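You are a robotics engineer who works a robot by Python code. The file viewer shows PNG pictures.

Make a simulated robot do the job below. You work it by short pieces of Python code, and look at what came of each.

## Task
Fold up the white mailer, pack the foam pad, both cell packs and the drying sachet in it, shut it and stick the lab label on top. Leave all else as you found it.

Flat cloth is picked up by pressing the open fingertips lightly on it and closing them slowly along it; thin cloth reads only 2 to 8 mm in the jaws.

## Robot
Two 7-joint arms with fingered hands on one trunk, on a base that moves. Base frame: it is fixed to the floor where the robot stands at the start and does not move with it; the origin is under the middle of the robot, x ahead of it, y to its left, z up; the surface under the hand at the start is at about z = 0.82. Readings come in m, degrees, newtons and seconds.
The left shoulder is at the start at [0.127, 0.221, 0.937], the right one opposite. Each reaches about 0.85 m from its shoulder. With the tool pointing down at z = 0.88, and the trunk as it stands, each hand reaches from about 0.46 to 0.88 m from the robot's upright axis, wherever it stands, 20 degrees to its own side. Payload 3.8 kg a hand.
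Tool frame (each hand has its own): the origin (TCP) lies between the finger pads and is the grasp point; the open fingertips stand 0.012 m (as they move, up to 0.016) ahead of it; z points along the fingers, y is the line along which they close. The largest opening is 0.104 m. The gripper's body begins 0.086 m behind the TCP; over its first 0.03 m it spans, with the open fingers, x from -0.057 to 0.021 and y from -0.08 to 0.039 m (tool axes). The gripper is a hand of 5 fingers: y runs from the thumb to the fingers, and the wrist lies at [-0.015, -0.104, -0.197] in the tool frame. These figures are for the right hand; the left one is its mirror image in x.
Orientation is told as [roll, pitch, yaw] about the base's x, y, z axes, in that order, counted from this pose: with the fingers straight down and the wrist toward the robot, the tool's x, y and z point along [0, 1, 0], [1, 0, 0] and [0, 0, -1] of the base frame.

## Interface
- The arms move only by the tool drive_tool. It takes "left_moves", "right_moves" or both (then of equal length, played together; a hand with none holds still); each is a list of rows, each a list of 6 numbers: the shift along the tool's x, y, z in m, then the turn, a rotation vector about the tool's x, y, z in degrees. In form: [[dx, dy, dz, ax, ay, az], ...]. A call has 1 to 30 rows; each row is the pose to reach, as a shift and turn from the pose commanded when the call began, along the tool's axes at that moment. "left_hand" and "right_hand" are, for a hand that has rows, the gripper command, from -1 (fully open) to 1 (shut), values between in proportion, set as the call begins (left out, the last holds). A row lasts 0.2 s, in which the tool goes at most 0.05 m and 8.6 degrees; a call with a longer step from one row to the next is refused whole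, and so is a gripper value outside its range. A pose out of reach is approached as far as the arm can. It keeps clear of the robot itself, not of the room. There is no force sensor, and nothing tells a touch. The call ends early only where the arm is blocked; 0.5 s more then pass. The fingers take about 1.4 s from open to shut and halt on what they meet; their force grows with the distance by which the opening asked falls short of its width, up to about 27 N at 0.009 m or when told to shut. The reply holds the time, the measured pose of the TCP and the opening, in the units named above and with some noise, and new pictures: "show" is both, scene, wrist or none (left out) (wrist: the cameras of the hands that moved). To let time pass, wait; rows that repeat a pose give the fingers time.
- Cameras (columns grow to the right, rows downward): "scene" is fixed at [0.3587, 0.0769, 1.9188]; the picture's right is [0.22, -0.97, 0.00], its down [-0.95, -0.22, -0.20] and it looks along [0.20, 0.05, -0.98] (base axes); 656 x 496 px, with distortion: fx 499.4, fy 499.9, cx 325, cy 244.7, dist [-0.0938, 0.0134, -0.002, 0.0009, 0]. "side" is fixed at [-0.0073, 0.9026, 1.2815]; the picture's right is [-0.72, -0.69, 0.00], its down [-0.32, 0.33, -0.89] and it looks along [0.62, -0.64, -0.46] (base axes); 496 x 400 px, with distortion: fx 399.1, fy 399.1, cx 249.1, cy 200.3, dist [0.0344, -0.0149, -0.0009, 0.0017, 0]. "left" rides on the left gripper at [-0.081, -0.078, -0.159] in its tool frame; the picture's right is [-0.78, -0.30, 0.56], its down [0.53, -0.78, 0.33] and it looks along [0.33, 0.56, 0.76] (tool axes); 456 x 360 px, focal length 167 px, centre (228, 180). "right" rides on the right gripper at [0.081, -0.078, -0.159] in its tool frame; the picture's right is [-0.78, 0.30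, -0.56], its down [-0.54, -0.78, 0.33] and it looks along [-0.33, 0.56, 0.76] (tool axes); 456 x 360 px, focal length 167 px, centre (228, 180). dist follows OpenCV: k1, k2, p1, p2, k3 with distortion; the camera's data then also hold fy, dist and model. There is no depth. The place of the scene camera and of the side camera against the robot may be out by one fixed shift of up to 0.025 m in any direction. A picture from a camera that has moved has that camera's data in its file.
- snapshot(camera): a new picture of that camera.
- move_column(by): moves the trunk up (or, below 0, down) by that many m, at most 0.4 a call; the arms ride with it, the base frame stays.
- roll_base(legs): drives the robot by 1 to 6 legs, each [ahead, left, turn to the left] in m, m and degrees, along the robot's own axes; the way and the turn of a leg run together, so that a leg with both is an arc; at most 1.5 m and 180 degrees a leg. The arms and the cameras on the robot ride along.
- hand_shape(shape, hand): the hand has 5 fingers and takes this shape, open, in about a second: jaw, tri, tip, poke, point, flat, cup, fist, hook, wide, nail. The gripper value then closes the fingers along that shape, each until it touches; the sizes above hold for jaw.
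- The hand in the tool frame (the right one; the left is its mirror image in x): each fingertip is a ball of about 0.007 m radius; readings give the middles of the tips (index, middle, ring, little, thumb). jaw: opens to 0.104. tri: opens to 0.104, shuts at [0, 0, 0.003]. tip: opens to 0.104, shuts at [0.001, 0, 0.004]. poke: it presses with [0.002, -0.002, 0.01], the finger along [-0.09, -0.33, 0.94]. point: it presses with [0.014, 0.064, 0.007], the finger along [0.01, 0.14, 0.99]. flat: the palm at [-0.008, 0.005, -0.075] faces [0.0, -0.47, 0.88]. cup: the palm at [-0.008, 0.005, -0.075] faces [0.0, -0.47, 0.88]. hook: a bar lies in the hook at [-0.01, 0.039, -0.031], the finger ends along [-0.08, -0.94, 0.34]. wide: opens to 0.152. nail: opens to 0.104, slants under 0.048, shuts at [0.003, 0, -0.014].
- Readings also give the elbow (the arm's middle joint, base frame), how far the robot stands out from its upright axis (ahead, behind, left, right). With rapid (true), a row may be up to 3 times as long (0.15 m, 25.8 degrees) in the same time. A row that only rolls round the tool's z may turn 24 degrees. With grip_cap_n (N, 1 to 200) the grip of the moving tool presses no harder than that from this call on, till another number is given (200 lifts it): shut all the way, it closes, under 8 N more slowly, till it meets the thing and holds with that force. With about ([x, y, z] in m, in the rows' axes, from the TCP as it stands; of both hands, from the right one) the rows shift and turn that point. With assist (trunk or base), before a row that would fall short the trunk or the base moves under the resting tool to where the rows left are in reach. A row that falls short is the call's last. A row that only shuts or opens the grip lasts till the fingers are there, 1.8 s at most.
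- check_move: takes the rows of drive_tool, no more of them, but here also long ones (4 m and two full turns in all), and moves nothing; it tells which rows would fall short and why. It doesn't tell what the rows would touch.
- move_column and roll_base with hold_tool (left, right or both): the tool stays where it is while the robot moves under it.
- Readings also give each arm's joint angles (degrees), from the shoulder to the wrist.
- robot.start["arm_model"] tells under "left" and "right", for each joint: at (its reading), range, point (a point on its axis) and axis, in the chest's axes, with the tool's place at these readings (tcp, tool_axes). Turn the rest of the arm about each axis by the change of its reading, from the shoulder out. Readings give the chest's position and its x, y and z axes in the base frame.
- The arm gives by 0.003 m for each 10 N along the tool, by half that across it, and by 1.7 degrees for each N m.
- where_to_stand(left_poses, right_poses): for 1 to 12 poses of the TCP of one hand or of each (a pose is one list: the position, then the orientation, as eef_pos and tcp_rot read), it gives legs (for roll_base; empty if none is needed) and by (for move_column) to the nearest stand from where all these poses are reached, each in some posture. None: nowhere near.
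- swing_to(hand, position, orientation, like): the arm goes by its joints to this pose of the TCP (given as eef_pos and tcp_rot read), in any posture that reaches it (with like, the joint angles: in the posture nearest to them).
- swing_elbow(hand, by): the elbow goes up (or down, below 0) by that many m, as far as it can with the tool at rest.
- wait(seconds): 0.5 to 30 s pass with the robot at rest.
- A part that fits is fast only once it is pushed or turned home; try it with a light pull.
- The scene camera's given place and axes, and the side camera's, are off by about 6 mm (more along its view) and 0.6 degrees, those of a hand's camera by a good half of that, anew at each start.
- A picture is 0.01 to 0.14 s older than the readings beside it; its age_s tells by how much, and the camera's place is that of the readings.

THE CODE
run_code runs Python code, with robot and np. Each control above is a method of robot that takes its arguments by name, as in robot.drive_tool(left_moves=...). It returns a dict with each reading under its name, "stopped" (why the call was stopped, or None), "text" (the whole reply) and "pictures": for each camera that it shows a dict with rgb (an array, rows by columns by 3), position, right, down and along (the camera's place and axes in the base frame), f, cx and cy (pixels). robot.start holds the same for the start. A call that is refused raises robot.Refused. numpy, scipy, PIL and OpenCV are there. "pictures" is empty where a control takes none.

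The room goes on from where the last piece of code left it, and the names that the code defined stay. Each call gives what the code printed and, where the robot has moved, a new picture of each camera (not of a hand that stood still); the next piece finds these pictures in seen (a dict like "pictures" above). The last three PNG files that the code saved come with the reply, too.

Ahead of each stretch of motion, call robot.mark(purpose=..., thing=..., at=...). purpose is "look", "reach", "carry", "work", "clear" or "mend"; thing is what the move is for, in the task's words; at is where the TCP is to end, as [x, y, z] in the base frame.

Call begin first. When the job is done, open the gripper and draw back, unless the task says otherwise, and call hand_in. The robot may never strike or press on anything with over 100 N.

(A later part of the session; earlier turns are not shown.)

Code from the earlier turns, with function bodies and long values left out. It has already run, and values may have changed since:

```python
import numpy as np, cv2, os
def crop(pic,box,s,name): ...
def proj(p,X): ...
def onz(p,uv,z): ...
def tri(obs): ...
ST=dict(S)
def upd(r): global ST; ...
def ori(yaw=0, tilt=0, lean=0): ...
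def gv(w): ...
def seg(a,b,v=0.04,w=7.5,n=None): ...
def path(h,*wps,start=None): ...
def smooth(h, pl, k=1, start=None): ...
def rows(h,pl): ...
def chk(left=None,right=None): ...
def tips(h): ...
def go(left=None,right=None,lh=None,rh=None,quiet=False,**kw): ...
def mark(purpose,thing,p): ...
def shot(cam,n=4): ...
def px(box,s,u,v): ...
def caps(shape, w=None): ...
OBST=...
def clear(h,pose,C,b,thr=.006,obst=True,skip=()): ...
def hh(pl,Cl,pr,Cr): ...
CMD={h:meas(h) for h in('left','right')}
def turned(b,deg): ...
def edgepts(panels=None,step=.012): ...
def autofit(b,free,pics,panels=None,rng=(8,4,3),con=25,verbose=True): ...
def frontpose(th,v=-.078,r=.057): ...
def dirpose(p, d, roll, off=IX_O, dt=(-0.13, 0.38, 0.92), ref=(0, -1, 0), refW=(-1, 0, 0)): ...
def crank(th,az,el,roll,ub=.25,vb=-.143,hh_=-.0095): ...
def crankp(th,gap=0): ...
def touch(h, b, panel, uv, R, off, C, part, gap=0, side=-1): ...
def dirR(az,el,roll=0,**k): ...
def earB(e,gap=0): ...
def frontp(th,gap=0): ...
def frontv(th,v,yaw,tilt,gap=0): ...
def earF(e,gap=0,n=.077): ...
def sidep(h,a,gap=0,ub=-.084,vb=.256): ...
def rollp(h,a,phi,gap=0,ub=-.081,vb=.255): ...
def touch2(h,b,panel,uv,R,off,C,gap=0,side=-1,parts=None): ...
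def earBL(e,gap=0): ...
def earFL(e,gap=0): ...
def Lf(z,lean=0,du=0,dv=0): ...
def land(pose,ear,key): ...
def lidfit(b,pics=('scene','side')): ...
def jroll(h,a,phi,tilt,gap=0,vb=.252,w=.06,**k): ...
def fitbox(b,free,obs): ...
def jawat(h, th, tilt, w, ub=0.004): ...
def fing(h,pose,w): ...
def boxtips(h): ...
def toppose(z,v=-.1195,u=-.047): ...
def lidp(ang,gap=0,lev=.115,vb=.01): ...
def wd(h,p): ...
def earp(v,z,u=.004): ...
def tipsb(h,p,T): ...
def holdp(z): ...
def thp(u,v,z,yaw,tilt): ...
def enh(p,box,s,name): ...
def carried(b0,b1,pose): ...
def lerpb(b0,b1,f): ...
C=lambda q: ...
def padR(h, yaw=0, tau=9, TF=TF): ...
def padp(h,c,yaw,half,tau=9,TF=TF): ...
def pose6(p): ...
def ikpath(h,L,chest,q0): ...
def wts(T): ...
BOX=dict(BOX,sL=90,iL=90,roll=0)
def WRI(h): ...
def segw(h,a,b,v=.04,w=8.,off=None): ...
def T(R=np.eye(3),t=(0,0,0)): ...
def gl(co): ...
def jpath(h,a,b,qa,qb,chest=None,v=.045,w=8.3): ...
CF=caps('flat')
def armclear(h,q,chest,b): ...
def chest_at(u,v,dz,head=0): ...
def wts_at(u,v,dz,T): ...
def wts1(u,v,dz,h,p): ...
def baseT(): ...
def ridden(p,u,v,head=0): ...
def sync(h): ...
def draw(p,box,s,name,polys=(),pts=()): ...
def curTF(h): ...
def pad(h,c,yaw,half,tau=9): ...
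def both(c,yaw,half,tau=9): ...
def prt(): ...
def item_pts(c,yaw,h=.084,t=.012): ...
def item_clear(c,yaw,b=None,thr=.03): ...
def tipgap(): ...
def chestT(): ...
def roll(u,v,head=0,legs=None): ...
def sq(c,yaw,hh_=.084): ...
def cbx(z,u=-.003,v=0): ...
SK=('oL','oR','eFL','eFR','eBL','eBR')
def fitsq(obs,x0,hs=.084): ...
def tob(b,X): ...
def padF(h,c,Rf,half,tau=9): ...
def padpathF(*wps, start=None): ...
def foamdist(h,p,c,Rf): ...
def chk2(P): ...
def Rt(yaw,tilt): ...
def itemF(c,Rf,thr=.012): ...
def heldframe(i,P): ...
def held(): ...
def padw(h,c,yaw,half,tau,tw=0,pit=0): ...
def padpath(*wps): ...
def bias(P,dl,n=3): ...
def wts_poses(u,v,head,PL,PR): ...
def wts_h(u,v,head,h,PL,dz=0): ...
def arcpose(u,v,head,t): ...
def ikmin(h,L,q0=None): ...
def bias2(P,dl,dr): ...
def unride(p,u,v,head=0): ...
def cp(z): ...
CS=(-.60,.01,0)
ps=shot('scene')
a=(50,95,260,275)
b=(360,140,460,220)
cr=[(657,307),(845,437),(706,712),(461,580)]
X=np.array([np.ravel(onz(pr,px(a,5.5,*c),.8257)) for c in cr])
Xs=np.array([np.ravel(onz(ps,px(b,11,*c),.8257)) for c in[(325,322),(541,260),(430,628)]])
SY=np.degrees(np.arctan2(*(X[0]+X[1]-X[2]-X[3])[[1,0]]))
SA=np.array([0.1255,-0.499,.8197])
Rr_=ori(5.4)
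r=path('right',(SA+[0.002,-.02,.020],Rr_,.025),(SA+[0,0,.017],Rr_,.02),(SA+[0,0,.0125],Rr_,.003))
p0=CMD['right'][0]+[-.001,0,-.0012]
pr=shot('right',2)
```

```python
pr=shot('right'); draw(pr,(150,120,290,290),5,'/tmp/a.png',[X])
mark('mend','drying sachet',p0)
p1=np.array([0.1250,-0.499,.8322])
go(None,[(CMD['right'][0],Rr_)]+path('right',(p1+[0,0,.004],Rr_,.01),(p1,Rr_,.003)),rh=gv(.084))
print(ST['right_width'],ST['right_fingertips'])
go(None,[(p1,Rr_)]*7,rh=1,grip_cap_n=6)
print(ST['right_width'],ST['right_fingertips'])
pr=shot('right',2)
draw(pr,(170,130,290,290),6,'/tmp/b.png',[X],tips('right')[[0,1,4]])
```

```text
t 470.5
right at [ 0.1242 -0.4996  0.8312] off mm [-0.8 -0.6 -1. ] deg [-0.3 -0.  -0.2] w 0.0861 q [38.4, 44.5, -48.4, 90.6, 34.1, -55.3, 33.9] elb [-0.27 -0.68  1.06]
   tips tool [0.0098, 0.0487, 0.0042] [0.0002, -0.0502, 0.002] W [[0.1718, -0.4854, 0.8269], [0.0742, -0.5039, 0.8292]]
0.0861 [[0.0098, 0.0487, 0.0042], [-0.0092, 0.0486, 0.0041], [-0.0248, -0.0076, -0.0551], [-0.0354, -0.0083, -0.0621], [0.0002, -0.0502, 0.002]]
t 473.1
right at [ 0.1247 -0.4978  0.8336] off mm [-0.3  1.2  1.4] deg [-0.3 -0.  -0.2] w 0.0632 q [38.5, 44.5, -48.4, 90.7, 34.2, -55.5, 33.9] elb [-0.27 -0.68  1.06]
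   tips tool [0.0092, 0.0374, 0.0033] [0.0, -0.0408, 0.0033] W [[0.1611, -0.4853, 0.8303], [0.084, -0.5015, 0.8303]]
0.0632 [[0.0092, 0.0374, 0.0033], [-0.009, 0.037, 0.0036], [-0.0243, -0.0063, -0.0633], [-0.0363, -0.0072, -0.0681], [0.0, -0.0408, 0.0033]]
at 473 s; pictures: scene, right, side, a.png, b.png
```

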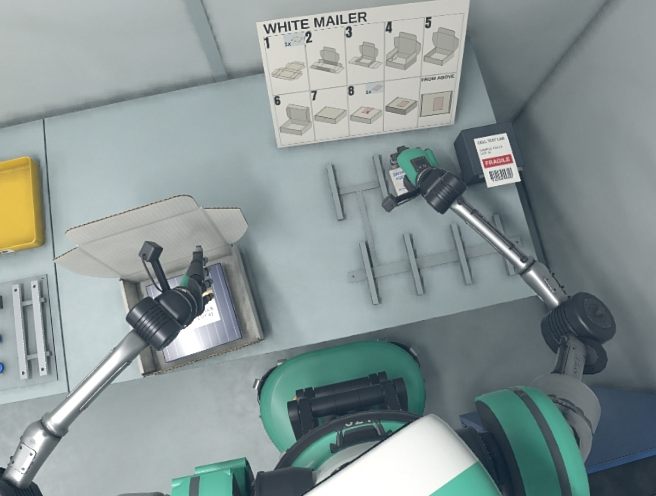

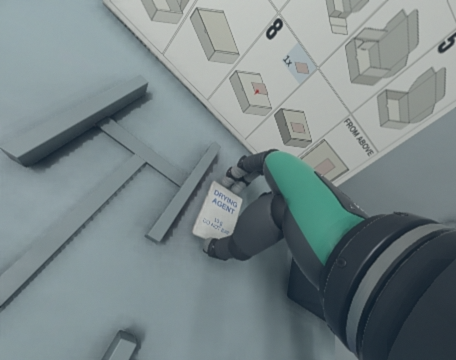

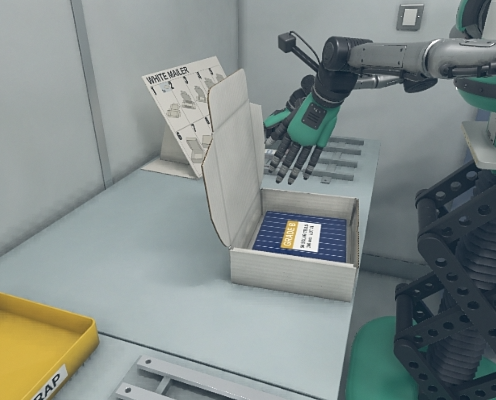

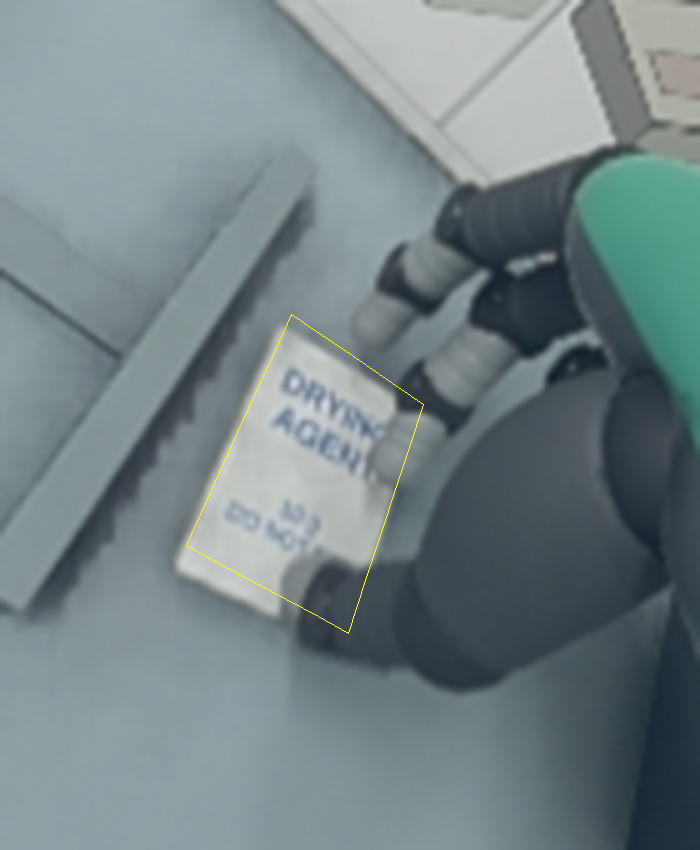

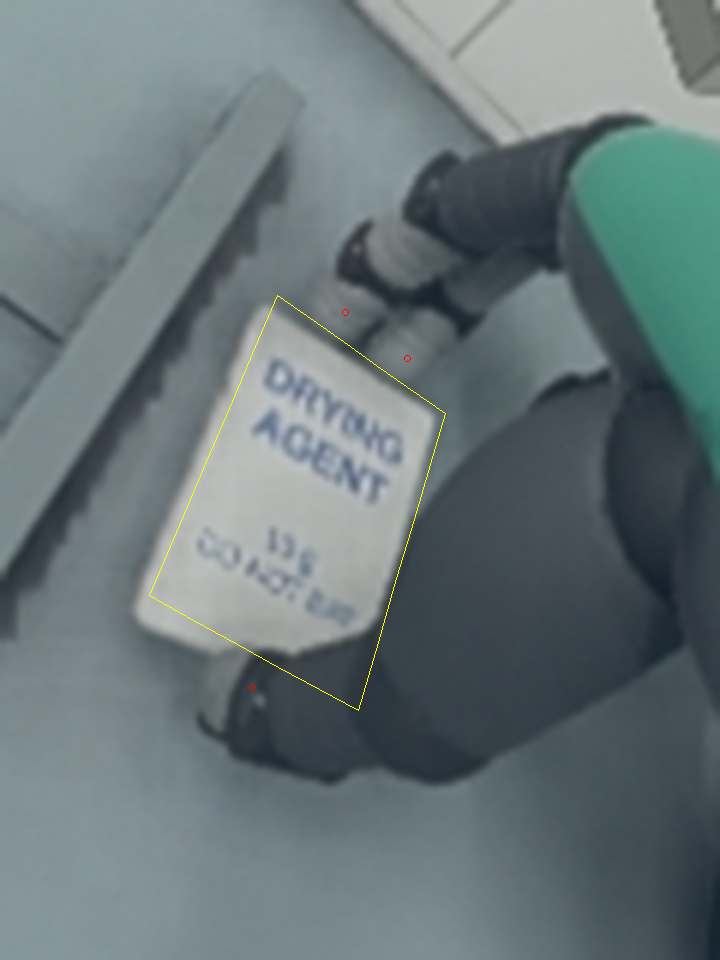

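```python
go(None,[(p1+[0,0,-.0015],Rr_),(p1+[0,0,-.003],Rr_),(p1+[0,0,-.003],Rr_)])
print(ST['right_width'],ST['right_fingertips'])
mark('carry','drying sachet',p1+[0,0,.014])
go(None,path('right',(p1+[0,0,.014],Rr_,.005)))
print(ST['right_width'],ST['right_fingertips'])
pr=shot('right',2)
draw(pr,(170,130,290,290),6,'/tmp/b.png',[X+[-.003,.002,.013]],tips('right')[[0,1,4]])
```

```text
t 473.8
right at [ 0.1251 -0.4977  0.8331] off mm [0.1 1.3 3.9] deg [-0.3 -0.1 -0.2] w 0.0627 q [38.5, 44.4, -48.4, 90.4, 34.2, -55.3, 33.8] elb [-0.26 -0.68  1.06]
   tips tool [0.0092, 0.0374, 0.0033] [-0.0003, -0.0416, 0.0035] W [[0.1615, -0.4852, 0.8298], [0.0837, -0.5018, 0.8295]]
0.0627 [[0.0092, 0.0374, 0.0033], [-0.009, 0.037, 0.0036], [-0.0243, -0.0063, -0.0633], [-0.0363, -0.0072, -0.0681], [-0.0003, -0.0416, 0.0035]]
t 475.1
right at [ 0.1246 -0.4984  0.8449] off mm [-0.4  0.6 -1.3] deg [-0.3 -0.  -0.2] w 0.0356 q [38.9, 45.2, -47.8, 92.3, 34.9, -57.1, 33.9] elb [-0.27 -0.68  1.06]
   tips tool [0.0092, 0.0246, 0.0043] [-0.0005, -0.0257, 0.003] W [[0.1483, -0.487, 0.8406], [0.0991, -0.5012, 0.8419]]
0.0356 [[0.0092, 0.0246, 0.0043], [-0.0093, 0.0252, 0.0034], [-0.025, -0.0081, -0.0561], [-0.0362, -0.0095, -0.0619], [-0.0005, -0.0257, 0.003]]
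at 475 s; pictures: scene, right, side, b.png
```

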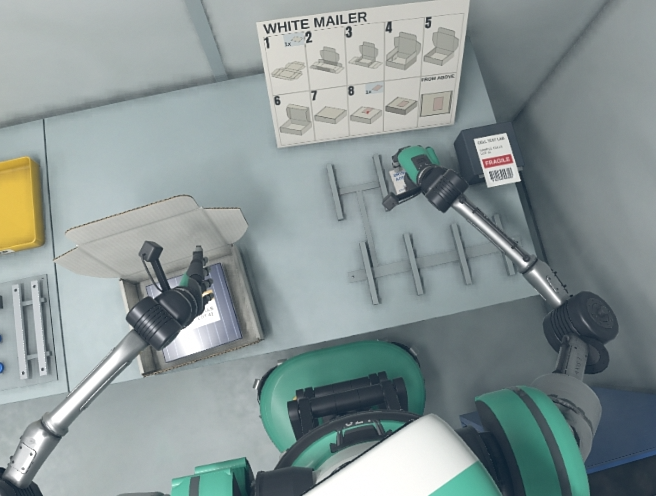

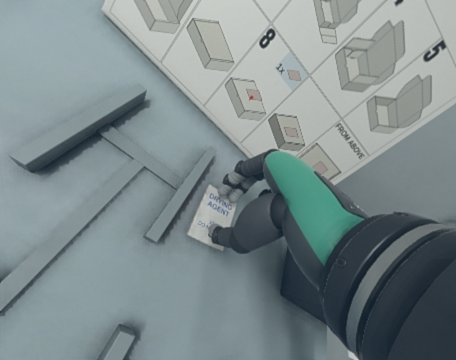

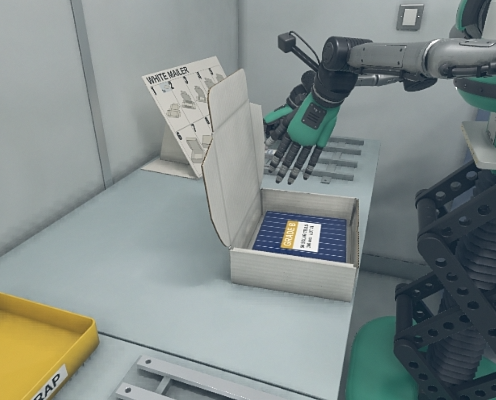

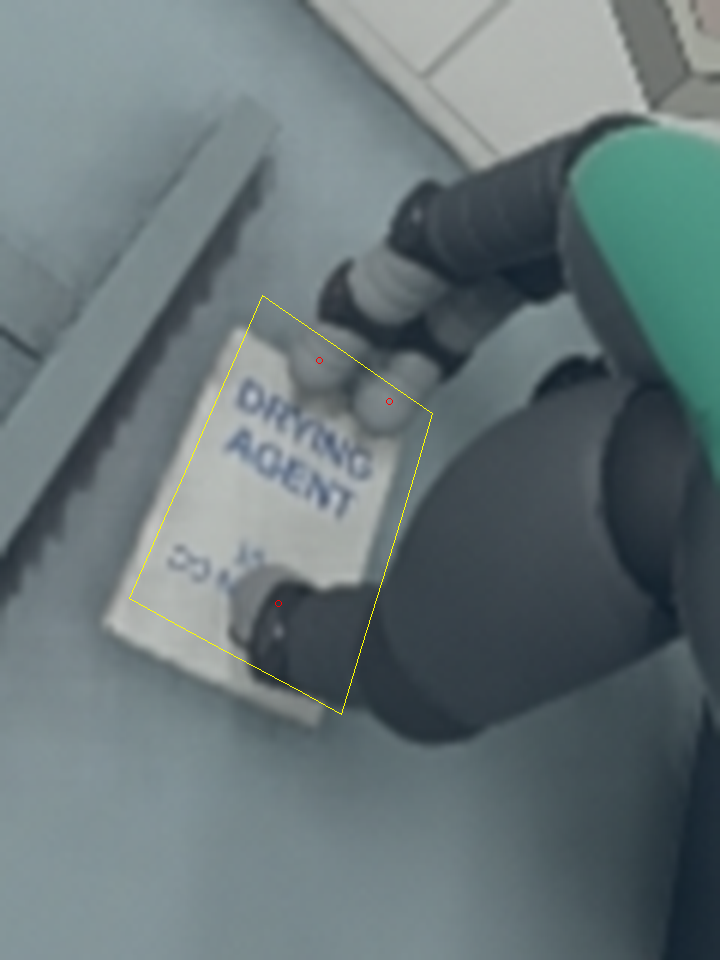

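```python
pr=shot('right',2)
pA=np.array([0.1225,-0.4975,.8328]); pB=np.array([0.020,-0.512,.8328])
r=[(CMD['right'][0],Rr_)]*2+path('right',(pA+[0,0,.004],Rr_,.01),(pA,Rr_,.004))
mark('mend','drying sachet',pB)
go(None,r,rh=gv(.088),grip_cap_n=200)
print(ST['right_width'])
pr=shot('right',2); draw(pr,(150,120,290,290),4,'/tmp/a.png',[X+[-.003,.002,0]],tips('right')[[0,1,4]])
```

```text
t 478.5
right at [ 0.1226 -0.4966  0.834 ] off mm [0.1 0.9 1.2] deg [-0.3 -0.  -0.2] w 0.0859 q [38.0, 44.5, -48.2, 91.4, 33.8, -55.8, 34.3] elb [-0.27 -0.68  1.06]
   tips tool [0.0093, 0.0522, 0.0039] [-0.0006, -0.0519, 0.0029] W [[0.1737, -0.4827, 0.8301], [0.0709, -0.502, 0.8311]]
0.0859
at 478 s; pictures: scene, right, side, a.png
```

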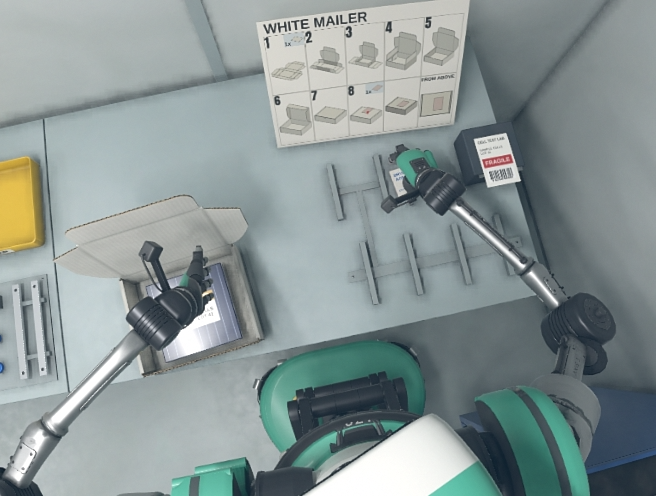

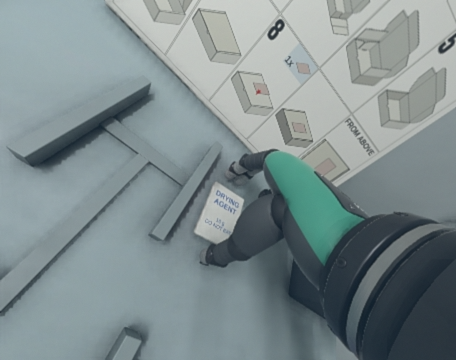

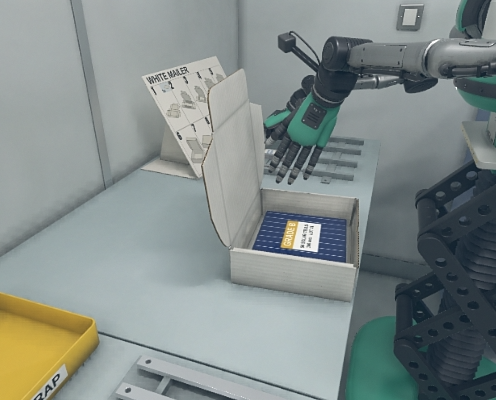

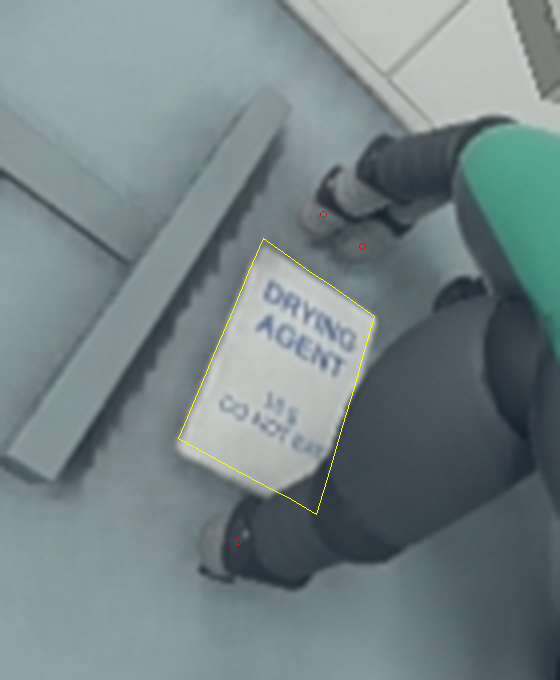

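```python
pB=np.array([0.018,-0.509,.8316])
r=path('right',(pA+[-.012,-.001,-.0012],Rr_,.012),(pB,Rr_,.019))
pN=np.array([0.030,-0.508,.8197]); RN=ori(95)
r2=seg(r[-1],(pB+[.006,0,.022],Rr_),n=2); r2+=seg(r2[-1],(pN+[0,0,.045],RN),n=6)
print([clear('right',p,caps('jaw',.088),BOX,thr=.008,skip=SK) for p in r2])
print(ikmin('right',r+r2+[(pN,RN)])[::3])
print(robot.check_move(right_moves=rows('right',r+r2+[(pN+[0,0,-.005],RN)]))['text'])
go(None,r)
pr=shot('right'); ps=shot('scene'); crop(pr,(150,120,290,290),5,'/tmp/a.png')
```

```text
[{'thumb/A': -3}, {'thumb/A': -3}, {'index/foam': 1}, {'thumb/B': -1, 'middle/foam': 4, 'index/foam': -7}, {'thumb/B': -3, 'ring/foam': 5, 'middle/foam': -5, 'index/foam': -5}, {'thumb/B': -1, 'ring/foam': 1, 'middle/foam': -3, 'index/foam': -3}, {'thumb/B': 0, 'ring/foam': 3, 'middle/foam': -1, 'index/foam': 6, 'index/A': 7}, {'ring/foam': 5, 'middle/foam': 3, 'index/A': 3}]
[([37, 46, -48, 92, 34, -55, 35], array([-0.273, -0.682,  1.061])), ([31, 52, -47, 103, 32, -56, 40], array([-0.303, -0.706,  1.069])), ([23, 61, -45, 114, 29, -54, 47], array([-0.339, -0.734,  1.09 ])), ([28, 65, -47, 113, 46, -48, 26], array([-0.333, -0.745,  1.113])), ([41, 62, -52, 96, 94, -54, -48], array([-0.301, -0.735,  1.118])), ([46, 49, -55, 75, 100, -73, -85], array([-0.256, -0.693,  1.091]))]
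every row is in reach
right fingertips at the last pose, as now bent (base frame): [[0.645, -0.026, 0.81], [0.661, -0.017, 0.81], [0.704, -0.06, 0.871], [0.714, -0.055, 0.877], [0.704, -0.111, 0.812]]
t 480.4
right at [ 0.0183 -0.5082  0.8314] off mm [ 0.3  0.8 -0.2] deg [-0.3 -0.1 -0.2] w 0.0859 q [23.3, 61.1, -46.3, 114.5, 27.9, -54.6, 48.6] elb [-0.34 -0.73  1.09]
   tips tool [0.0093, 0.0522, 0.0039] [-0.0006, -0.0519, 0.0029] W [[0.0695, -0.4942, 0.8275], [-0.0333, -0.5135, 0.8284]]
at 480 s; pictures: scene, right, side, a.png
```

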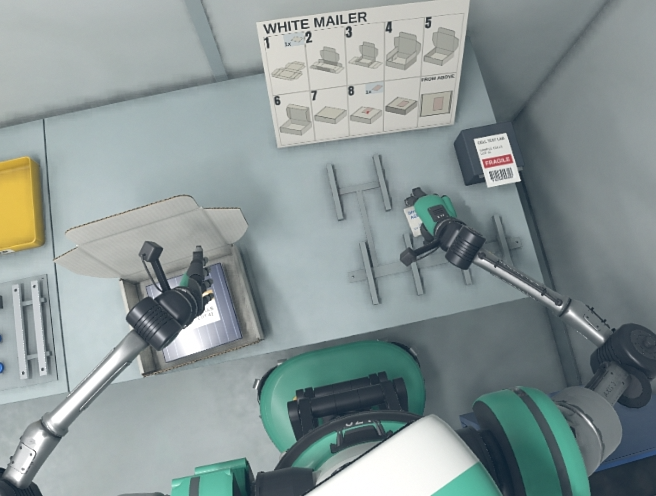

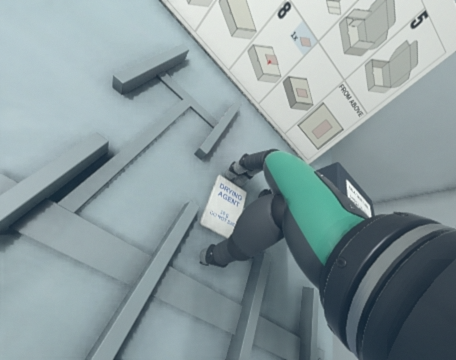

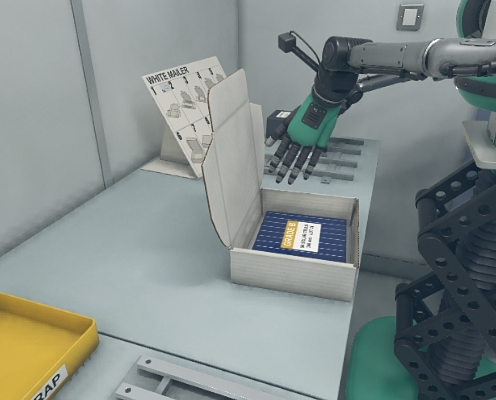

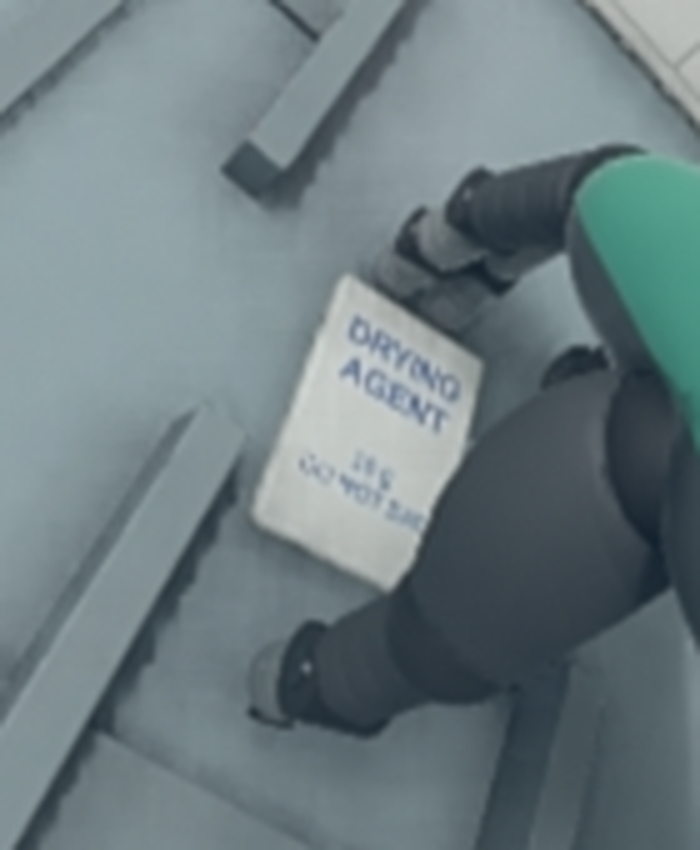

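```python
for k in('foam','A','B'): OBST.pop(k,None)
OBST.update({'railF':((.06,-.453,.8197),(.196,-.44,.836)),'railF2':((.06,-.342,.8197),(.196,-.33,.836)),'railA':((-.137,-.472,.8197),(0.001,-.458,.836)),'railA2':((-.137,-.382,.8197),(0.001,-.368,.836)),'railB':((-.137,-.584,.8197),(0.001,-.57,.836)),'railB2':((-.137,-.69,.8197),(0.001,-.675,.836))})
a=(150,120,290,290)
X3=np.array([np.ravel(onz(pr,px(a,5,*c),.825)) for c in[(346,273),(486,364),(254,520)]]); print(X3.round(4))
cS=(X3[1]+X3[2])/2; yS=np.degrees(np.arctan2(*(X3[0]-X3[2])[[1,0]])); print(cS,yS,np.linalg.norm(X3[0]-X3[1]),np.linalg.norm(X3[0]-X3[2]))
print([np.ravel(onz(pr,px(a,5,*c),.8357)).round(4) for c in[(205,402),(245,432),(245,142),(283,168)]])
pN=np.array([cS[0],cS[1],.8197]); RN=ori(90+yS)
ph=pN+[0,0,.042]
r=[(CMD['right'][0]+[.004,0,.016],Rr_),(ph,ori(5.4+8))]+seg((ph,ori(5.4+8)),(ph,RN),n=4)
print([clear('right',p,caps('jaw',.088),BOX,thr=.008,skip=SK) for p in r])
mark('mend','drying sachet',ph)
go(None,r)
upd(robot.hand_shape(shape='nail',hand='right')); print(ST['right_fingertips'],ST['right_width'])
```

```text
[[ 0.0571 -0.4834  0.825 ]
 [ 0.0636 -0.5322  0.825 ]
 [-0.0109 -0.4928  0.825 ]]
[ 0.02635321 -0.51250301  0.825     ] 7.913989269604754 0.04922250389624901 0.06860732480426407
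[array([-2.000e-04, -4.678e-01,  8.357e-01]), array([-4.000e-04, -4.783e-01,  8.357e-01]), array([ 0.0601, -0.4424,  0.8357]), array([ 0.0615, -0.4533,  0.8357])]
[{}, {}, {}, {}, {}, {}]
t 482.4
right at [ 0.0256 -0.5126  0.8613] off mm [-0.7 -0.1 -0.4] deg [ 0.2  0.  -0.3] w 0.0859 q [46.3, 51.1, -50.4, 80.6, 99.8, -78.5, -82.6] elb [-0.26 -0.7   1.1 ]
   tips tool [0.0093, 0.0522, 0.0039] [-0.0006, -0.0519, 0.0029] W [[0.0095, -0.4621, 0.8576], [0.0331, -0.564, 0.8582]]
[[-0.0002, 0.0571, 0.0024], [-0.0093, -0.0035, -0.0418], [-0.025, -0.0081, -0.0561], [-0.0362, -0.0095, -0.0619], [0.0001, -0.0597, 0.0016]] 0.097
at 483 s; pictures: scene, right, side
```

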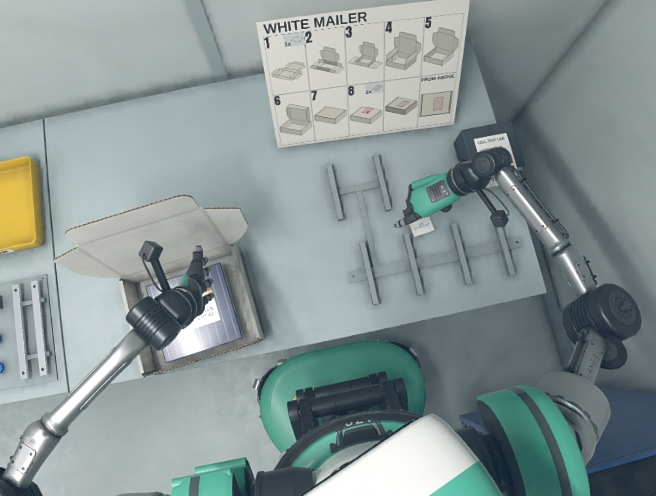

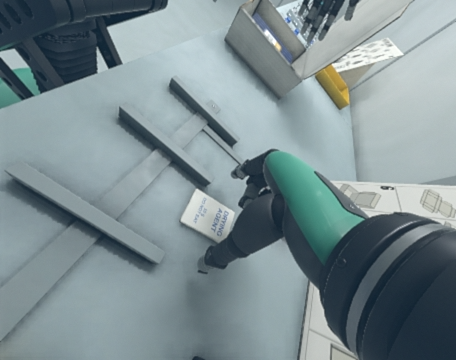

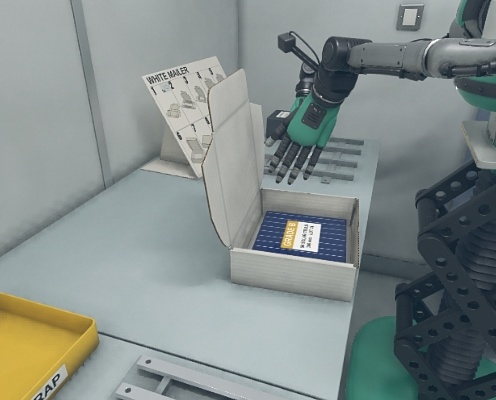

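```python
r=[(ph,RN)]*2+path('right',(pN+[0,0,.012],RN,.01))
mark('reach','drying sachet',pN+[0,0,-.005])
go(None,r,rh=gv(.057))
print(ST['right_fingertips'],ST['right_width'],tips('right').round(4).tolist())
pr=shot('right'); S3=np.array([X3[0],X3[1],X3[1]+X3[2]-X3[0],X3[2]])
draw(pr,(160,130,290,280),6.5,'/tmp/a.png',[S3],tips('right')[[0,4]])
```

```text
t 485.6
right at [ 0.0263 -0.5091  0.8319] off mm [-0.1  3.4  0.2] deg [-0.   0.1 -0.3] w 0.056 q [45.8, 49.6, -53.1, 77.2, 99.8, -75.8, -85.4] elb [-0.26 -0.7   1.09]
   tips tool [0.0002, 0.0353, -0.0085] [0.0, -0.0361, -0.0077] W [[0.0214, -0.4741, 0.8404], [0.031, -0.5449, 0.8396]]
[[0.0002, 0.0353, -0.0085], [-0.0092, -0.0031, -0.0462], [-0.026, -0.0068, -0.0558], [-0.0375, -0.0083, -0.0618], [0.0, -0.0361, -0.0077]] 0.056 [[0.0214, -0.4741, 0.8404], [0.0359, -0.5109, 0.8781], [0.053, -0.5124, 0.8877], [0.0646, -0.5123, 0.8936], [0.031, -0.5449, 0.8396]]
at 486 s; pictures: scene, right, side, a.png
```

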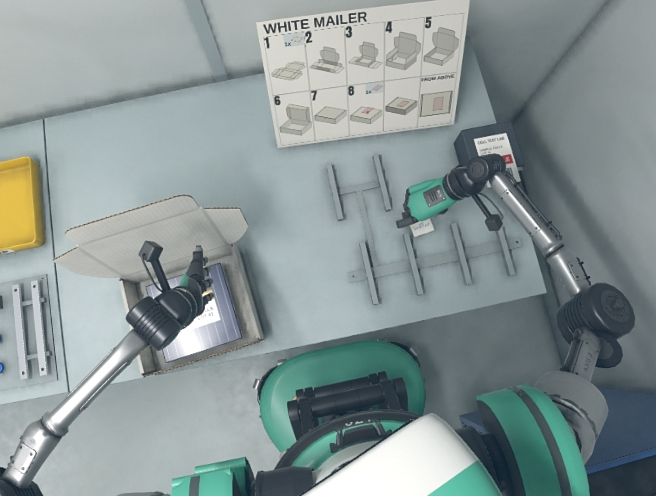

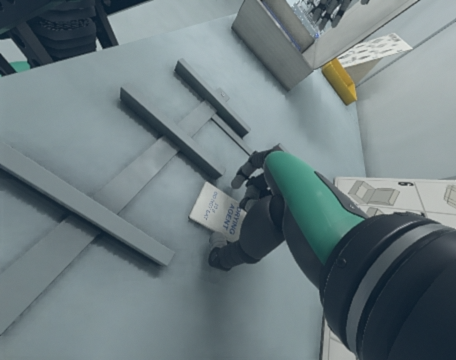

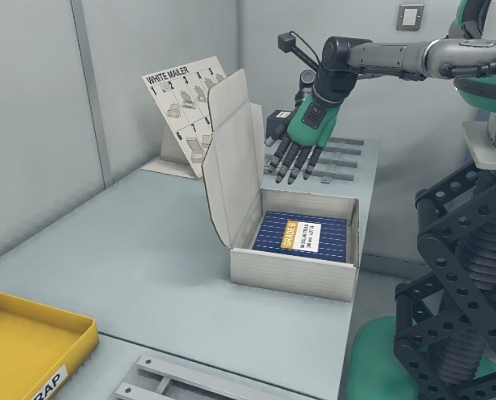

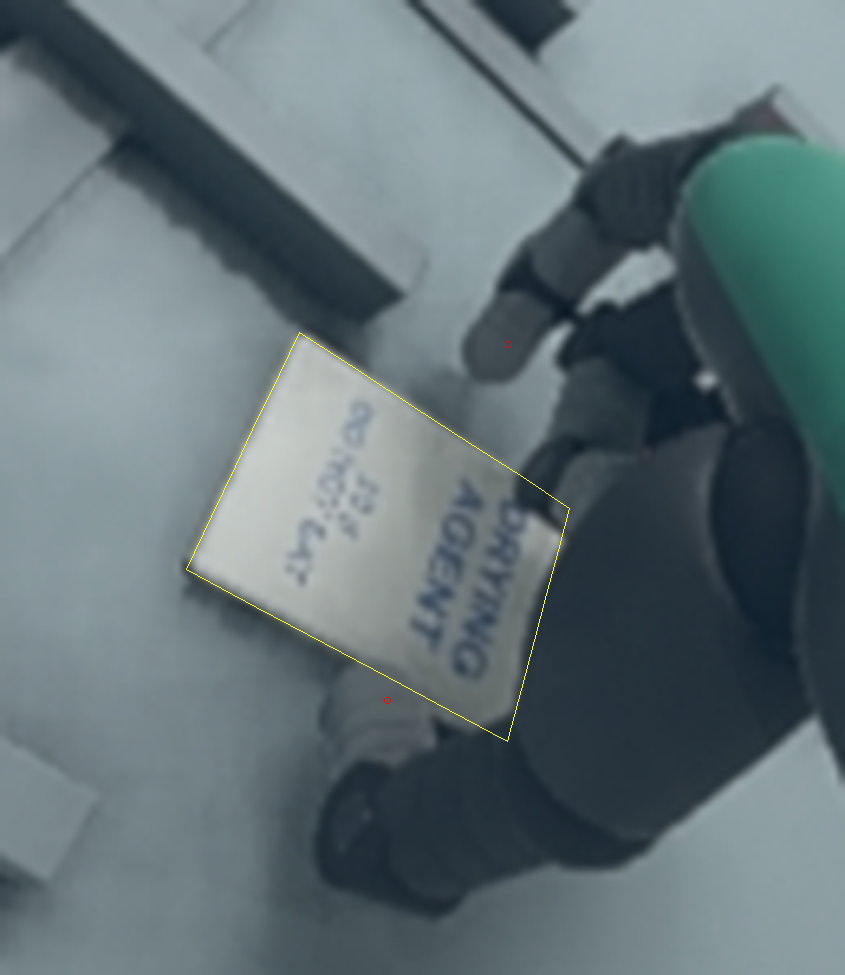

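```python
pc=pN+[0.0,-.0025,0]
go(None,path('right',(pc+[0,0,.004],RN,.008),(pc+[0,0,-.0025],RN,.004)))
print(ST['right_fingertips'],ST['right_width'],tips('right')[[0,4]].round(4).tolist())
pr=shot('right',2); draw(pr,(160,130,290,280),5,'/tmp/a.png',[S3],tips('right')[[0,4]])
t_=tips('right')[[0,4]]
if t_[:,2].max()<.8305:
    go(None,[(pc+[0,0,-.0065],RN),(pc+[0,0,-.0085],RN)]+[(pc+[0,0,-.0085],RN)]*4,rh=1,grip_cap_n=7)
    print(ST['right_fingertips'],ST['right_width'],tips('right')[[0,4]].round(4).tolist())
    pr=shot('right',2); draw(pr,(160,130,290,280),5,'/tmp/b.png',[S3],tips('right')[[0,4]])
```

```text
t 486.9
right at [ 0.0269 -0.5139  0.8211] off mm [0.6 1.1 3.9] deg [-0.1 -0.1 -0.5] w 0.0564 q [45.2, 48.8, -53.1, 75.4, 99.6, -75.2, -87.1] elb [-0.26 -0.69  1.09]
   tips tool [0.0002, 0.0353, -0.0085] [-0.0002, -0.0359, -0.0086] W [[0.0221, -0.4789, 0.8295], [0.0317, -0.5495, 0.8298]]
[[0.0002, 0.0353, -0.0085], [-0.0092, -0.0031, -0.0462], [-0.026, -0.0068, -0.0558], [-0.0375, -0.0083, -0.0618], [-0.0002, -0.0359, -0.0086]] 0.0564 [[0.0221, -0.4789, 0.8295], [0.0317, -0.5495, 0.8298]]
t 488.7
right at [ 0.0274 -0.5142  0.8137] off mm [1.1 0.9 2.5] deg [-0.1 -0.  -0.5] w 0.0436 q [45.0, 48.1, -53.2, 74.1, 99.4, -74.9, -87.9] elb [-0.26 -0.69  1.09]
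   tips tool [0.0007, 0.0303, -0.0146] [0.0012, -0.0286, -0.0149] W [[0.0229, -0.4842, 0.8282], [0.0299, -0.5426, 0.8286]]
[[0.0007, 0.0303, -0.0146], [-0.0087, -0.0031, -0.0551], [-0.0246, -0.0066, -0.0641], [-0.0359, -0.0069, -0.0693], [0.0012, -0.0286, -0.0149]] 0.0436 [[0.0229, -0.4842, 0.8282], [0.0299, -0.5426, 0.8286]]
at 489 s; pictures: scene, right, side, a.png, b.png
```

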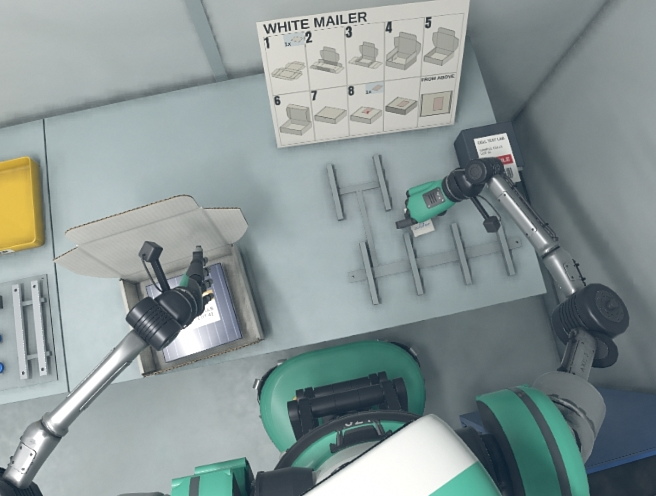

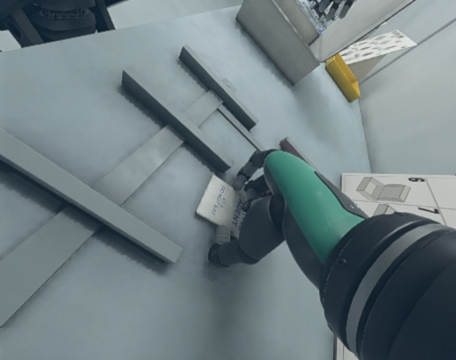

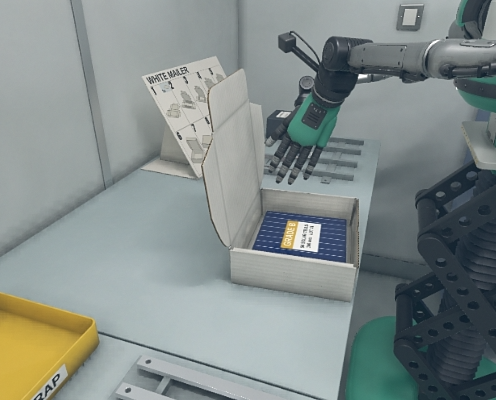

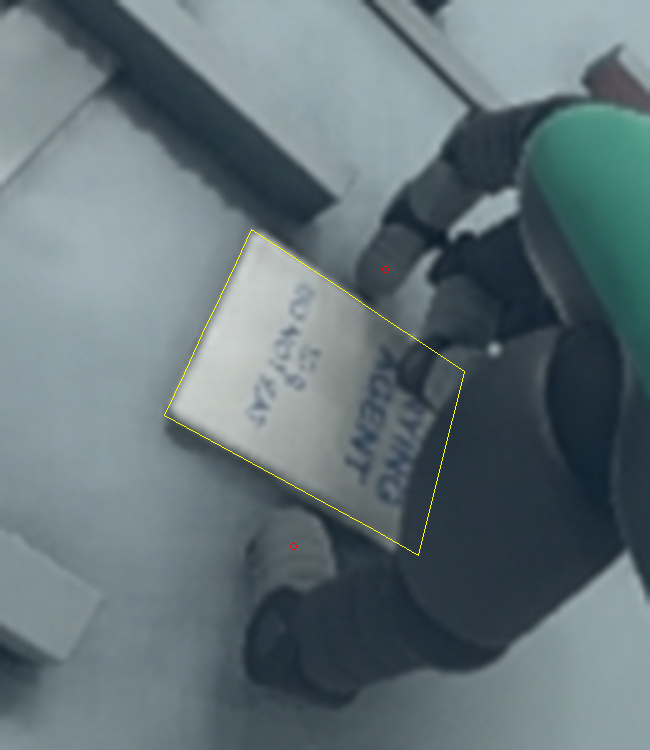

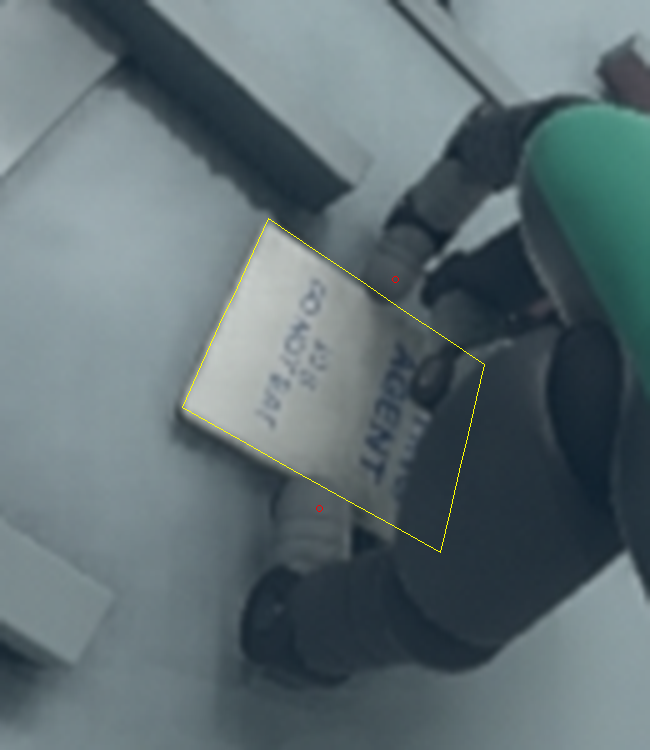

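```python
import inspect
p0,R0_=CMD['right']
mark('carry','drying sachet',p0+[0,0,.036])
L=[(p0+[0,0,z],R0_) for z in (.004,.009,.015,.022,.029,.036)]
go(right=L)
prt()
pr_=shot('right'); ps_=shot('scene')
crop(pr_,(0,0,456,360),2,'a.png')
print(proj(ps_,[pc]))
```

```text
t 490.3
right at [ 0.0267 -0.5156  0.8452] off mm [ 0.3 -0.6 -2. ] deg [-0.1  0.1 -0.5] w 0.0424 q [46.1, 50.6, -51.8, 78.7, 99.9, -77.1, -84.3] elb [-0.26 -0.7   1.1 ]
   tips tool [0.0013, 0.029, -0.0142] [0.001, -0.0304, -0.0136] W [[0.0217, -0.4869, 0.8594], [0.0296, -0.5458, 0.8589]]
left [[0.0054, -0.0526, 0.9615], [-0.0114, -0.0506, 0.9423], [-0.0366, -0.0514, 0.9425], [-0.0655, -0.0503, 0.9556]] 
    defl [[1.4, 0.9, -1.2], [0.3, -0.3, 0.1], [-1.2, -0.1, -1.7], [0.2, 1.6, -2.2]]
right [[0.0217, -0.4869, 0.8594], [0.0357, -0.5162, 0.9035], [0.053, -0.5175, 0.9106], [0.0637, -0.5165, 0.915]] 
    defl [[-9.7, -66.0, 8.8], [2.2, -108.1, -38.3], [6.8, -101.9, -42.9], [18.5, -80.8, -34.9]]
[[420.79360781 220.15729956]]
at 490 s; pictures: scene, right, side, a.png
```

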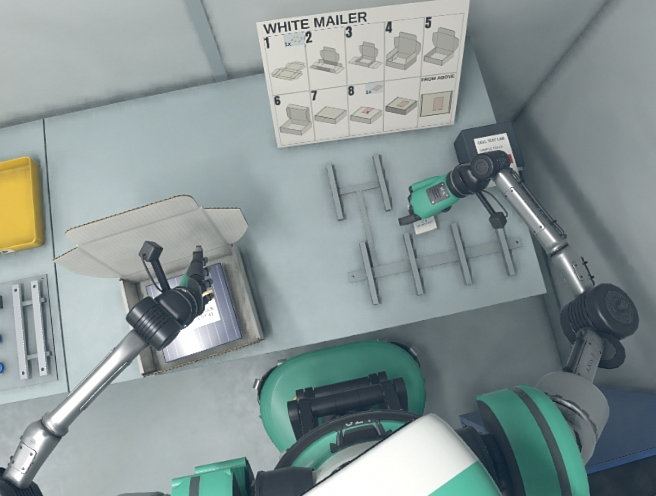

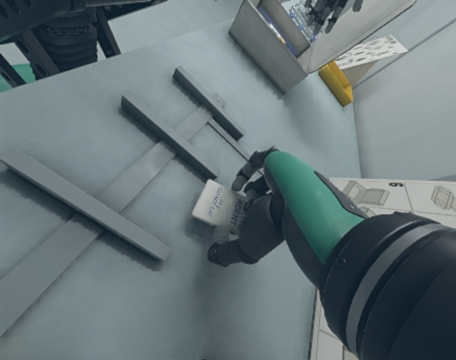

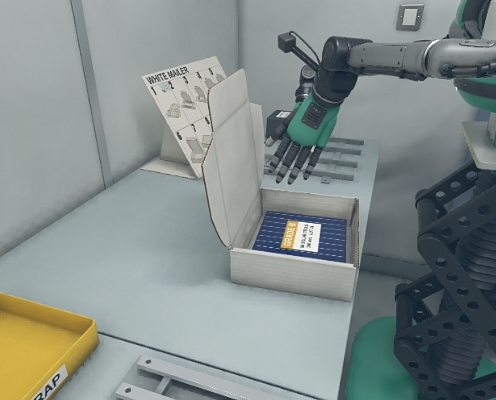

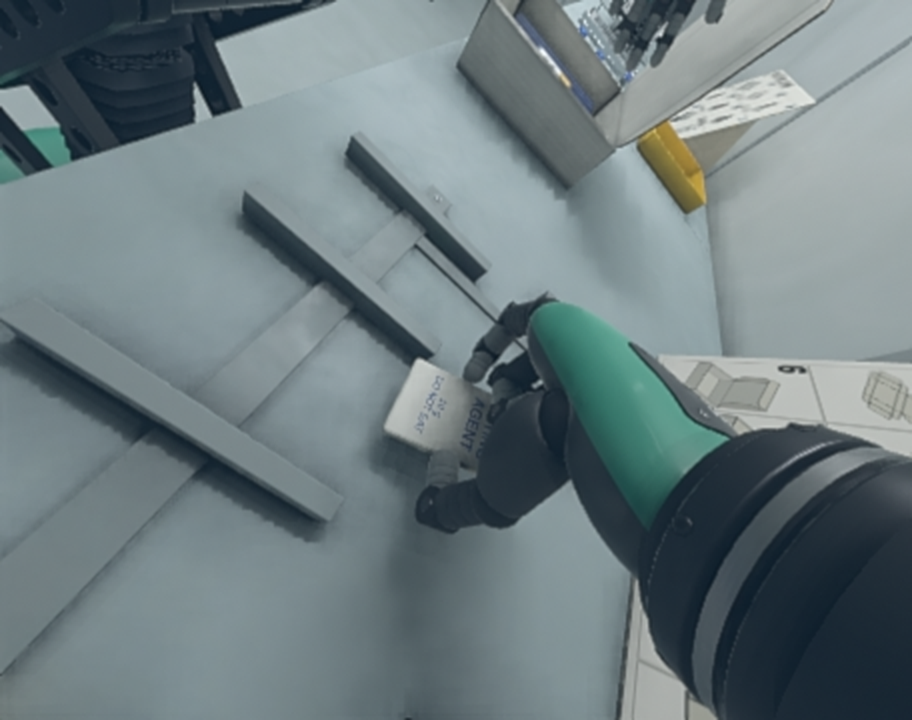

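```python
bx=(180,160,290,260); enh(pr_,bx,8,'a.png')
bs=(395,185,465,250); enh(ps_,bs,12,'b.png')
print(S3)
```

```text
[[ 0.05706505 -0.48338616  0.825     ]
 [ 0.06359528 -0.53217357  0.825     ]
 [-0.00435862 -0.54161986  0.825     ]
 [-0.01088885 -0.49283246  0.825     ]]
at 490 s; pictures: a.png, b.png
```

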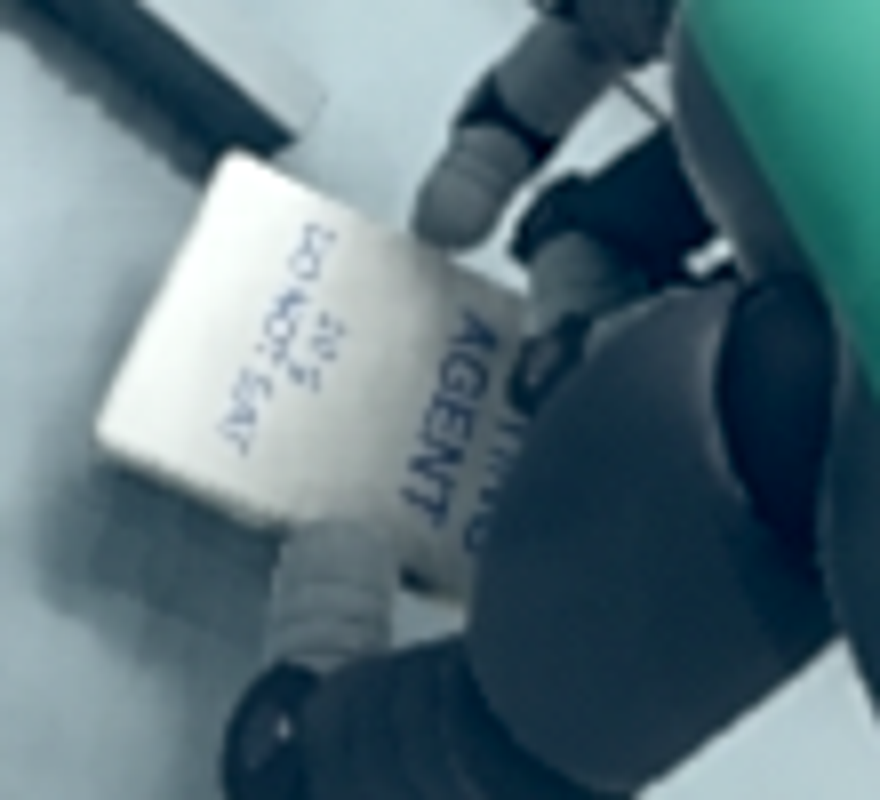

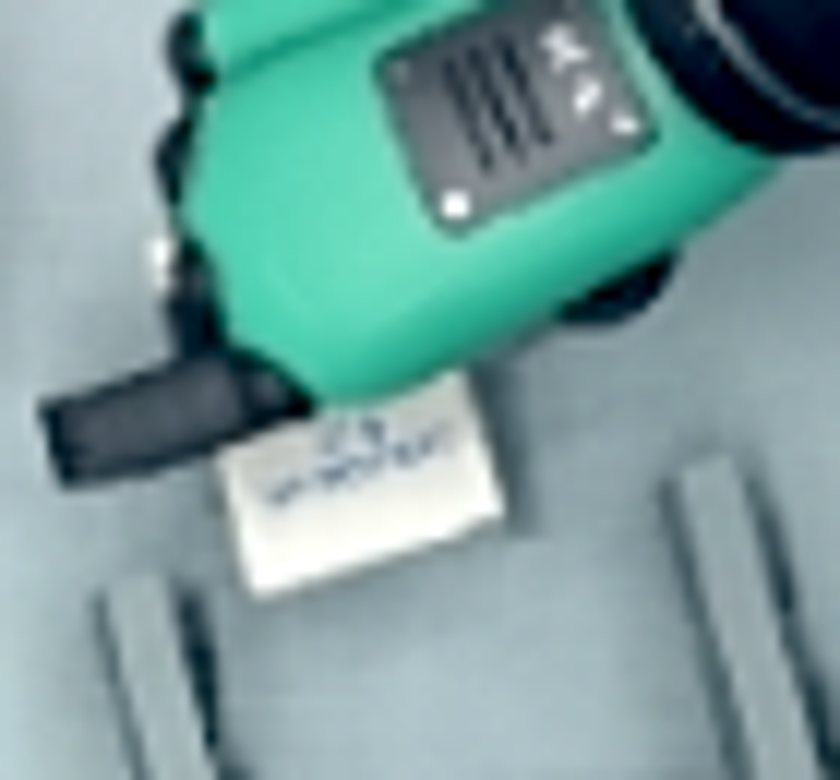

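```python
for a,b in (((232,148),(252,600)),((93,435),(507,517))):
    print(tri([(pr_,px(bx,8,*a)),(ps_,px(bs,12,*b))]))
print(tips('right')[[0,4]].round(4))
for z in (.825,.84,.855):
    print(z,onz(pr_,px(bx,8,232,148),z).round(4),onz(pr_,px(bx,8,93,435),z).round(4))
```

```text
(array([-0.00779544, -0.49036568,  0.84031997]), [0.0002, 0.0002])
(array([-0.00210356, -0.54044722,  0.84105814]), [0.0, 0.0])
[[ 0.0217 -0.4869  0.8594]
 [ 0.0296 -0.5458  0.8589]]
0.825 [[-0.0049 -0.4799  0.825 ]] [[ 0.0017 -0.5342  0.825 ]]
0.84 [[-0.0079 -0.4902  0.84  ]] [[-0.0019 -0.54    0.84  ]]
0.855 [[-0.011  -0.5004  0.855 ]] [[-0.0055 -0.5459  0.855 ]]
at 490 s; pictures: none, as the robot has not moved
```

```python
p0,R0_=CMD['right']
CN=caps('nail')
pA=np.array([0.035,-0.34,0.945])
L=path('right',(p0+[0,0.004,.045],R0_,.018,8),(pA,ori(56),.03,6))
L=smooth('right',L,2)
chk(right=L)
print(len(L),ikmin('right',L)[::2])
for p in L: print(p[0].round(3),clear('right',p,CN,BOX,.03,skip=SK),hh(CMD['left'],CF,p,CN))
for t in np.linspace(0,1,11):
    f=arcpose(*CS,t); p=f(L[-1]); print(round(t,1),p[0].round(3),clear('right',p,CN,BOX,.04,skip=SK),clear('left',f(CMD['left']),CF,BOX,.04,skip=SK))
print(wts_h(*CS,'right',[(cbx(.04),ori(56)),(cbx(.12),ori(56))]), cbx(.04))
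```

```text
right every row is in reach
right fingertips at the last pose, as now bent (base frame): [[0.616, 0.118, 0.959], [0.621, 0.086, 1.004], [0.636, 0.08, 1.01], [0.648, 0.077, 1.015], [0.607, 0.06, 0.959]]
10 [([47, 51, -51, 80, 100, -79, -83], array([-0.259, -0.703,  1.101])), ([48, 53, -51, 85, 100, -78, -77], array([-0.26 , -0.708,  1.109])), ([48, 53, -51, 93, 96, -71, -61], array([-0.261, -0.709,  1.109])), ([49, 51, -53, 100, 87, -64, -39], array([-0.255, -0.703,  1.107])), ([52, 48, -56, 106, 74, -62, -16], array([-0.24 , -0.689,  1.103]))]
[ 0.026 -0.514  0.862] {} (397, 'finger', 'index')
[ 0.026 -0.511  0.877] {} (392, 'finger', 'index')
[ 0.027 -0.502  0.889] {} (382, 'finger', 'index')
[ 0.028 -0.485  0.899] {} (364, 'finger', 'index')
[ 0.029 -0.462  0.907] {} (341, 'finger', 'index')
[ 0.03  -0.438  0.915] {} (317, 'finger', 'index')
[ 0.031 -0.413  0.922] {} (294, 'thumb', 'index')
[ 0.033 -0.389  0.93 ] {} (271, 'thumb', 'index')
[ 0.034 -0.364  0.937] {} (248, 'thumb', 'index')
[ 0.035 -0.34   0.945] {} (227, 'thumb', 'index')
0.0 [ 0.035 -0.34   0.945] {} {'thumb/lid': 31, 'finger/lid': 34}
0.1 [ 0.019 -0.312  0.945] {} {}
0.2 [ 0.003 -0.283  0.945] {} {}
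0.3 [-0.014 -0.255  0.945] {} {}
0.4 [-0.03  -0.227  0.945] {} {}
0.5 [-0.046 -0.199  0.945] {} {}
0.6 [-0.062 -0.17   0.945] {} {}
0.7 [-0.078 -0.142  0.945] {} {}
0.8 [-0.094 -0.114  0.945] {} {}
0.9 [-0.111 -0.086  0.945] {} {}
1.0 [-0.127 -0.057  0.945] {} {}
ok [-0.07448134  0.01562189  0.8615    ]
at 490 s; pictures: scene, side
```

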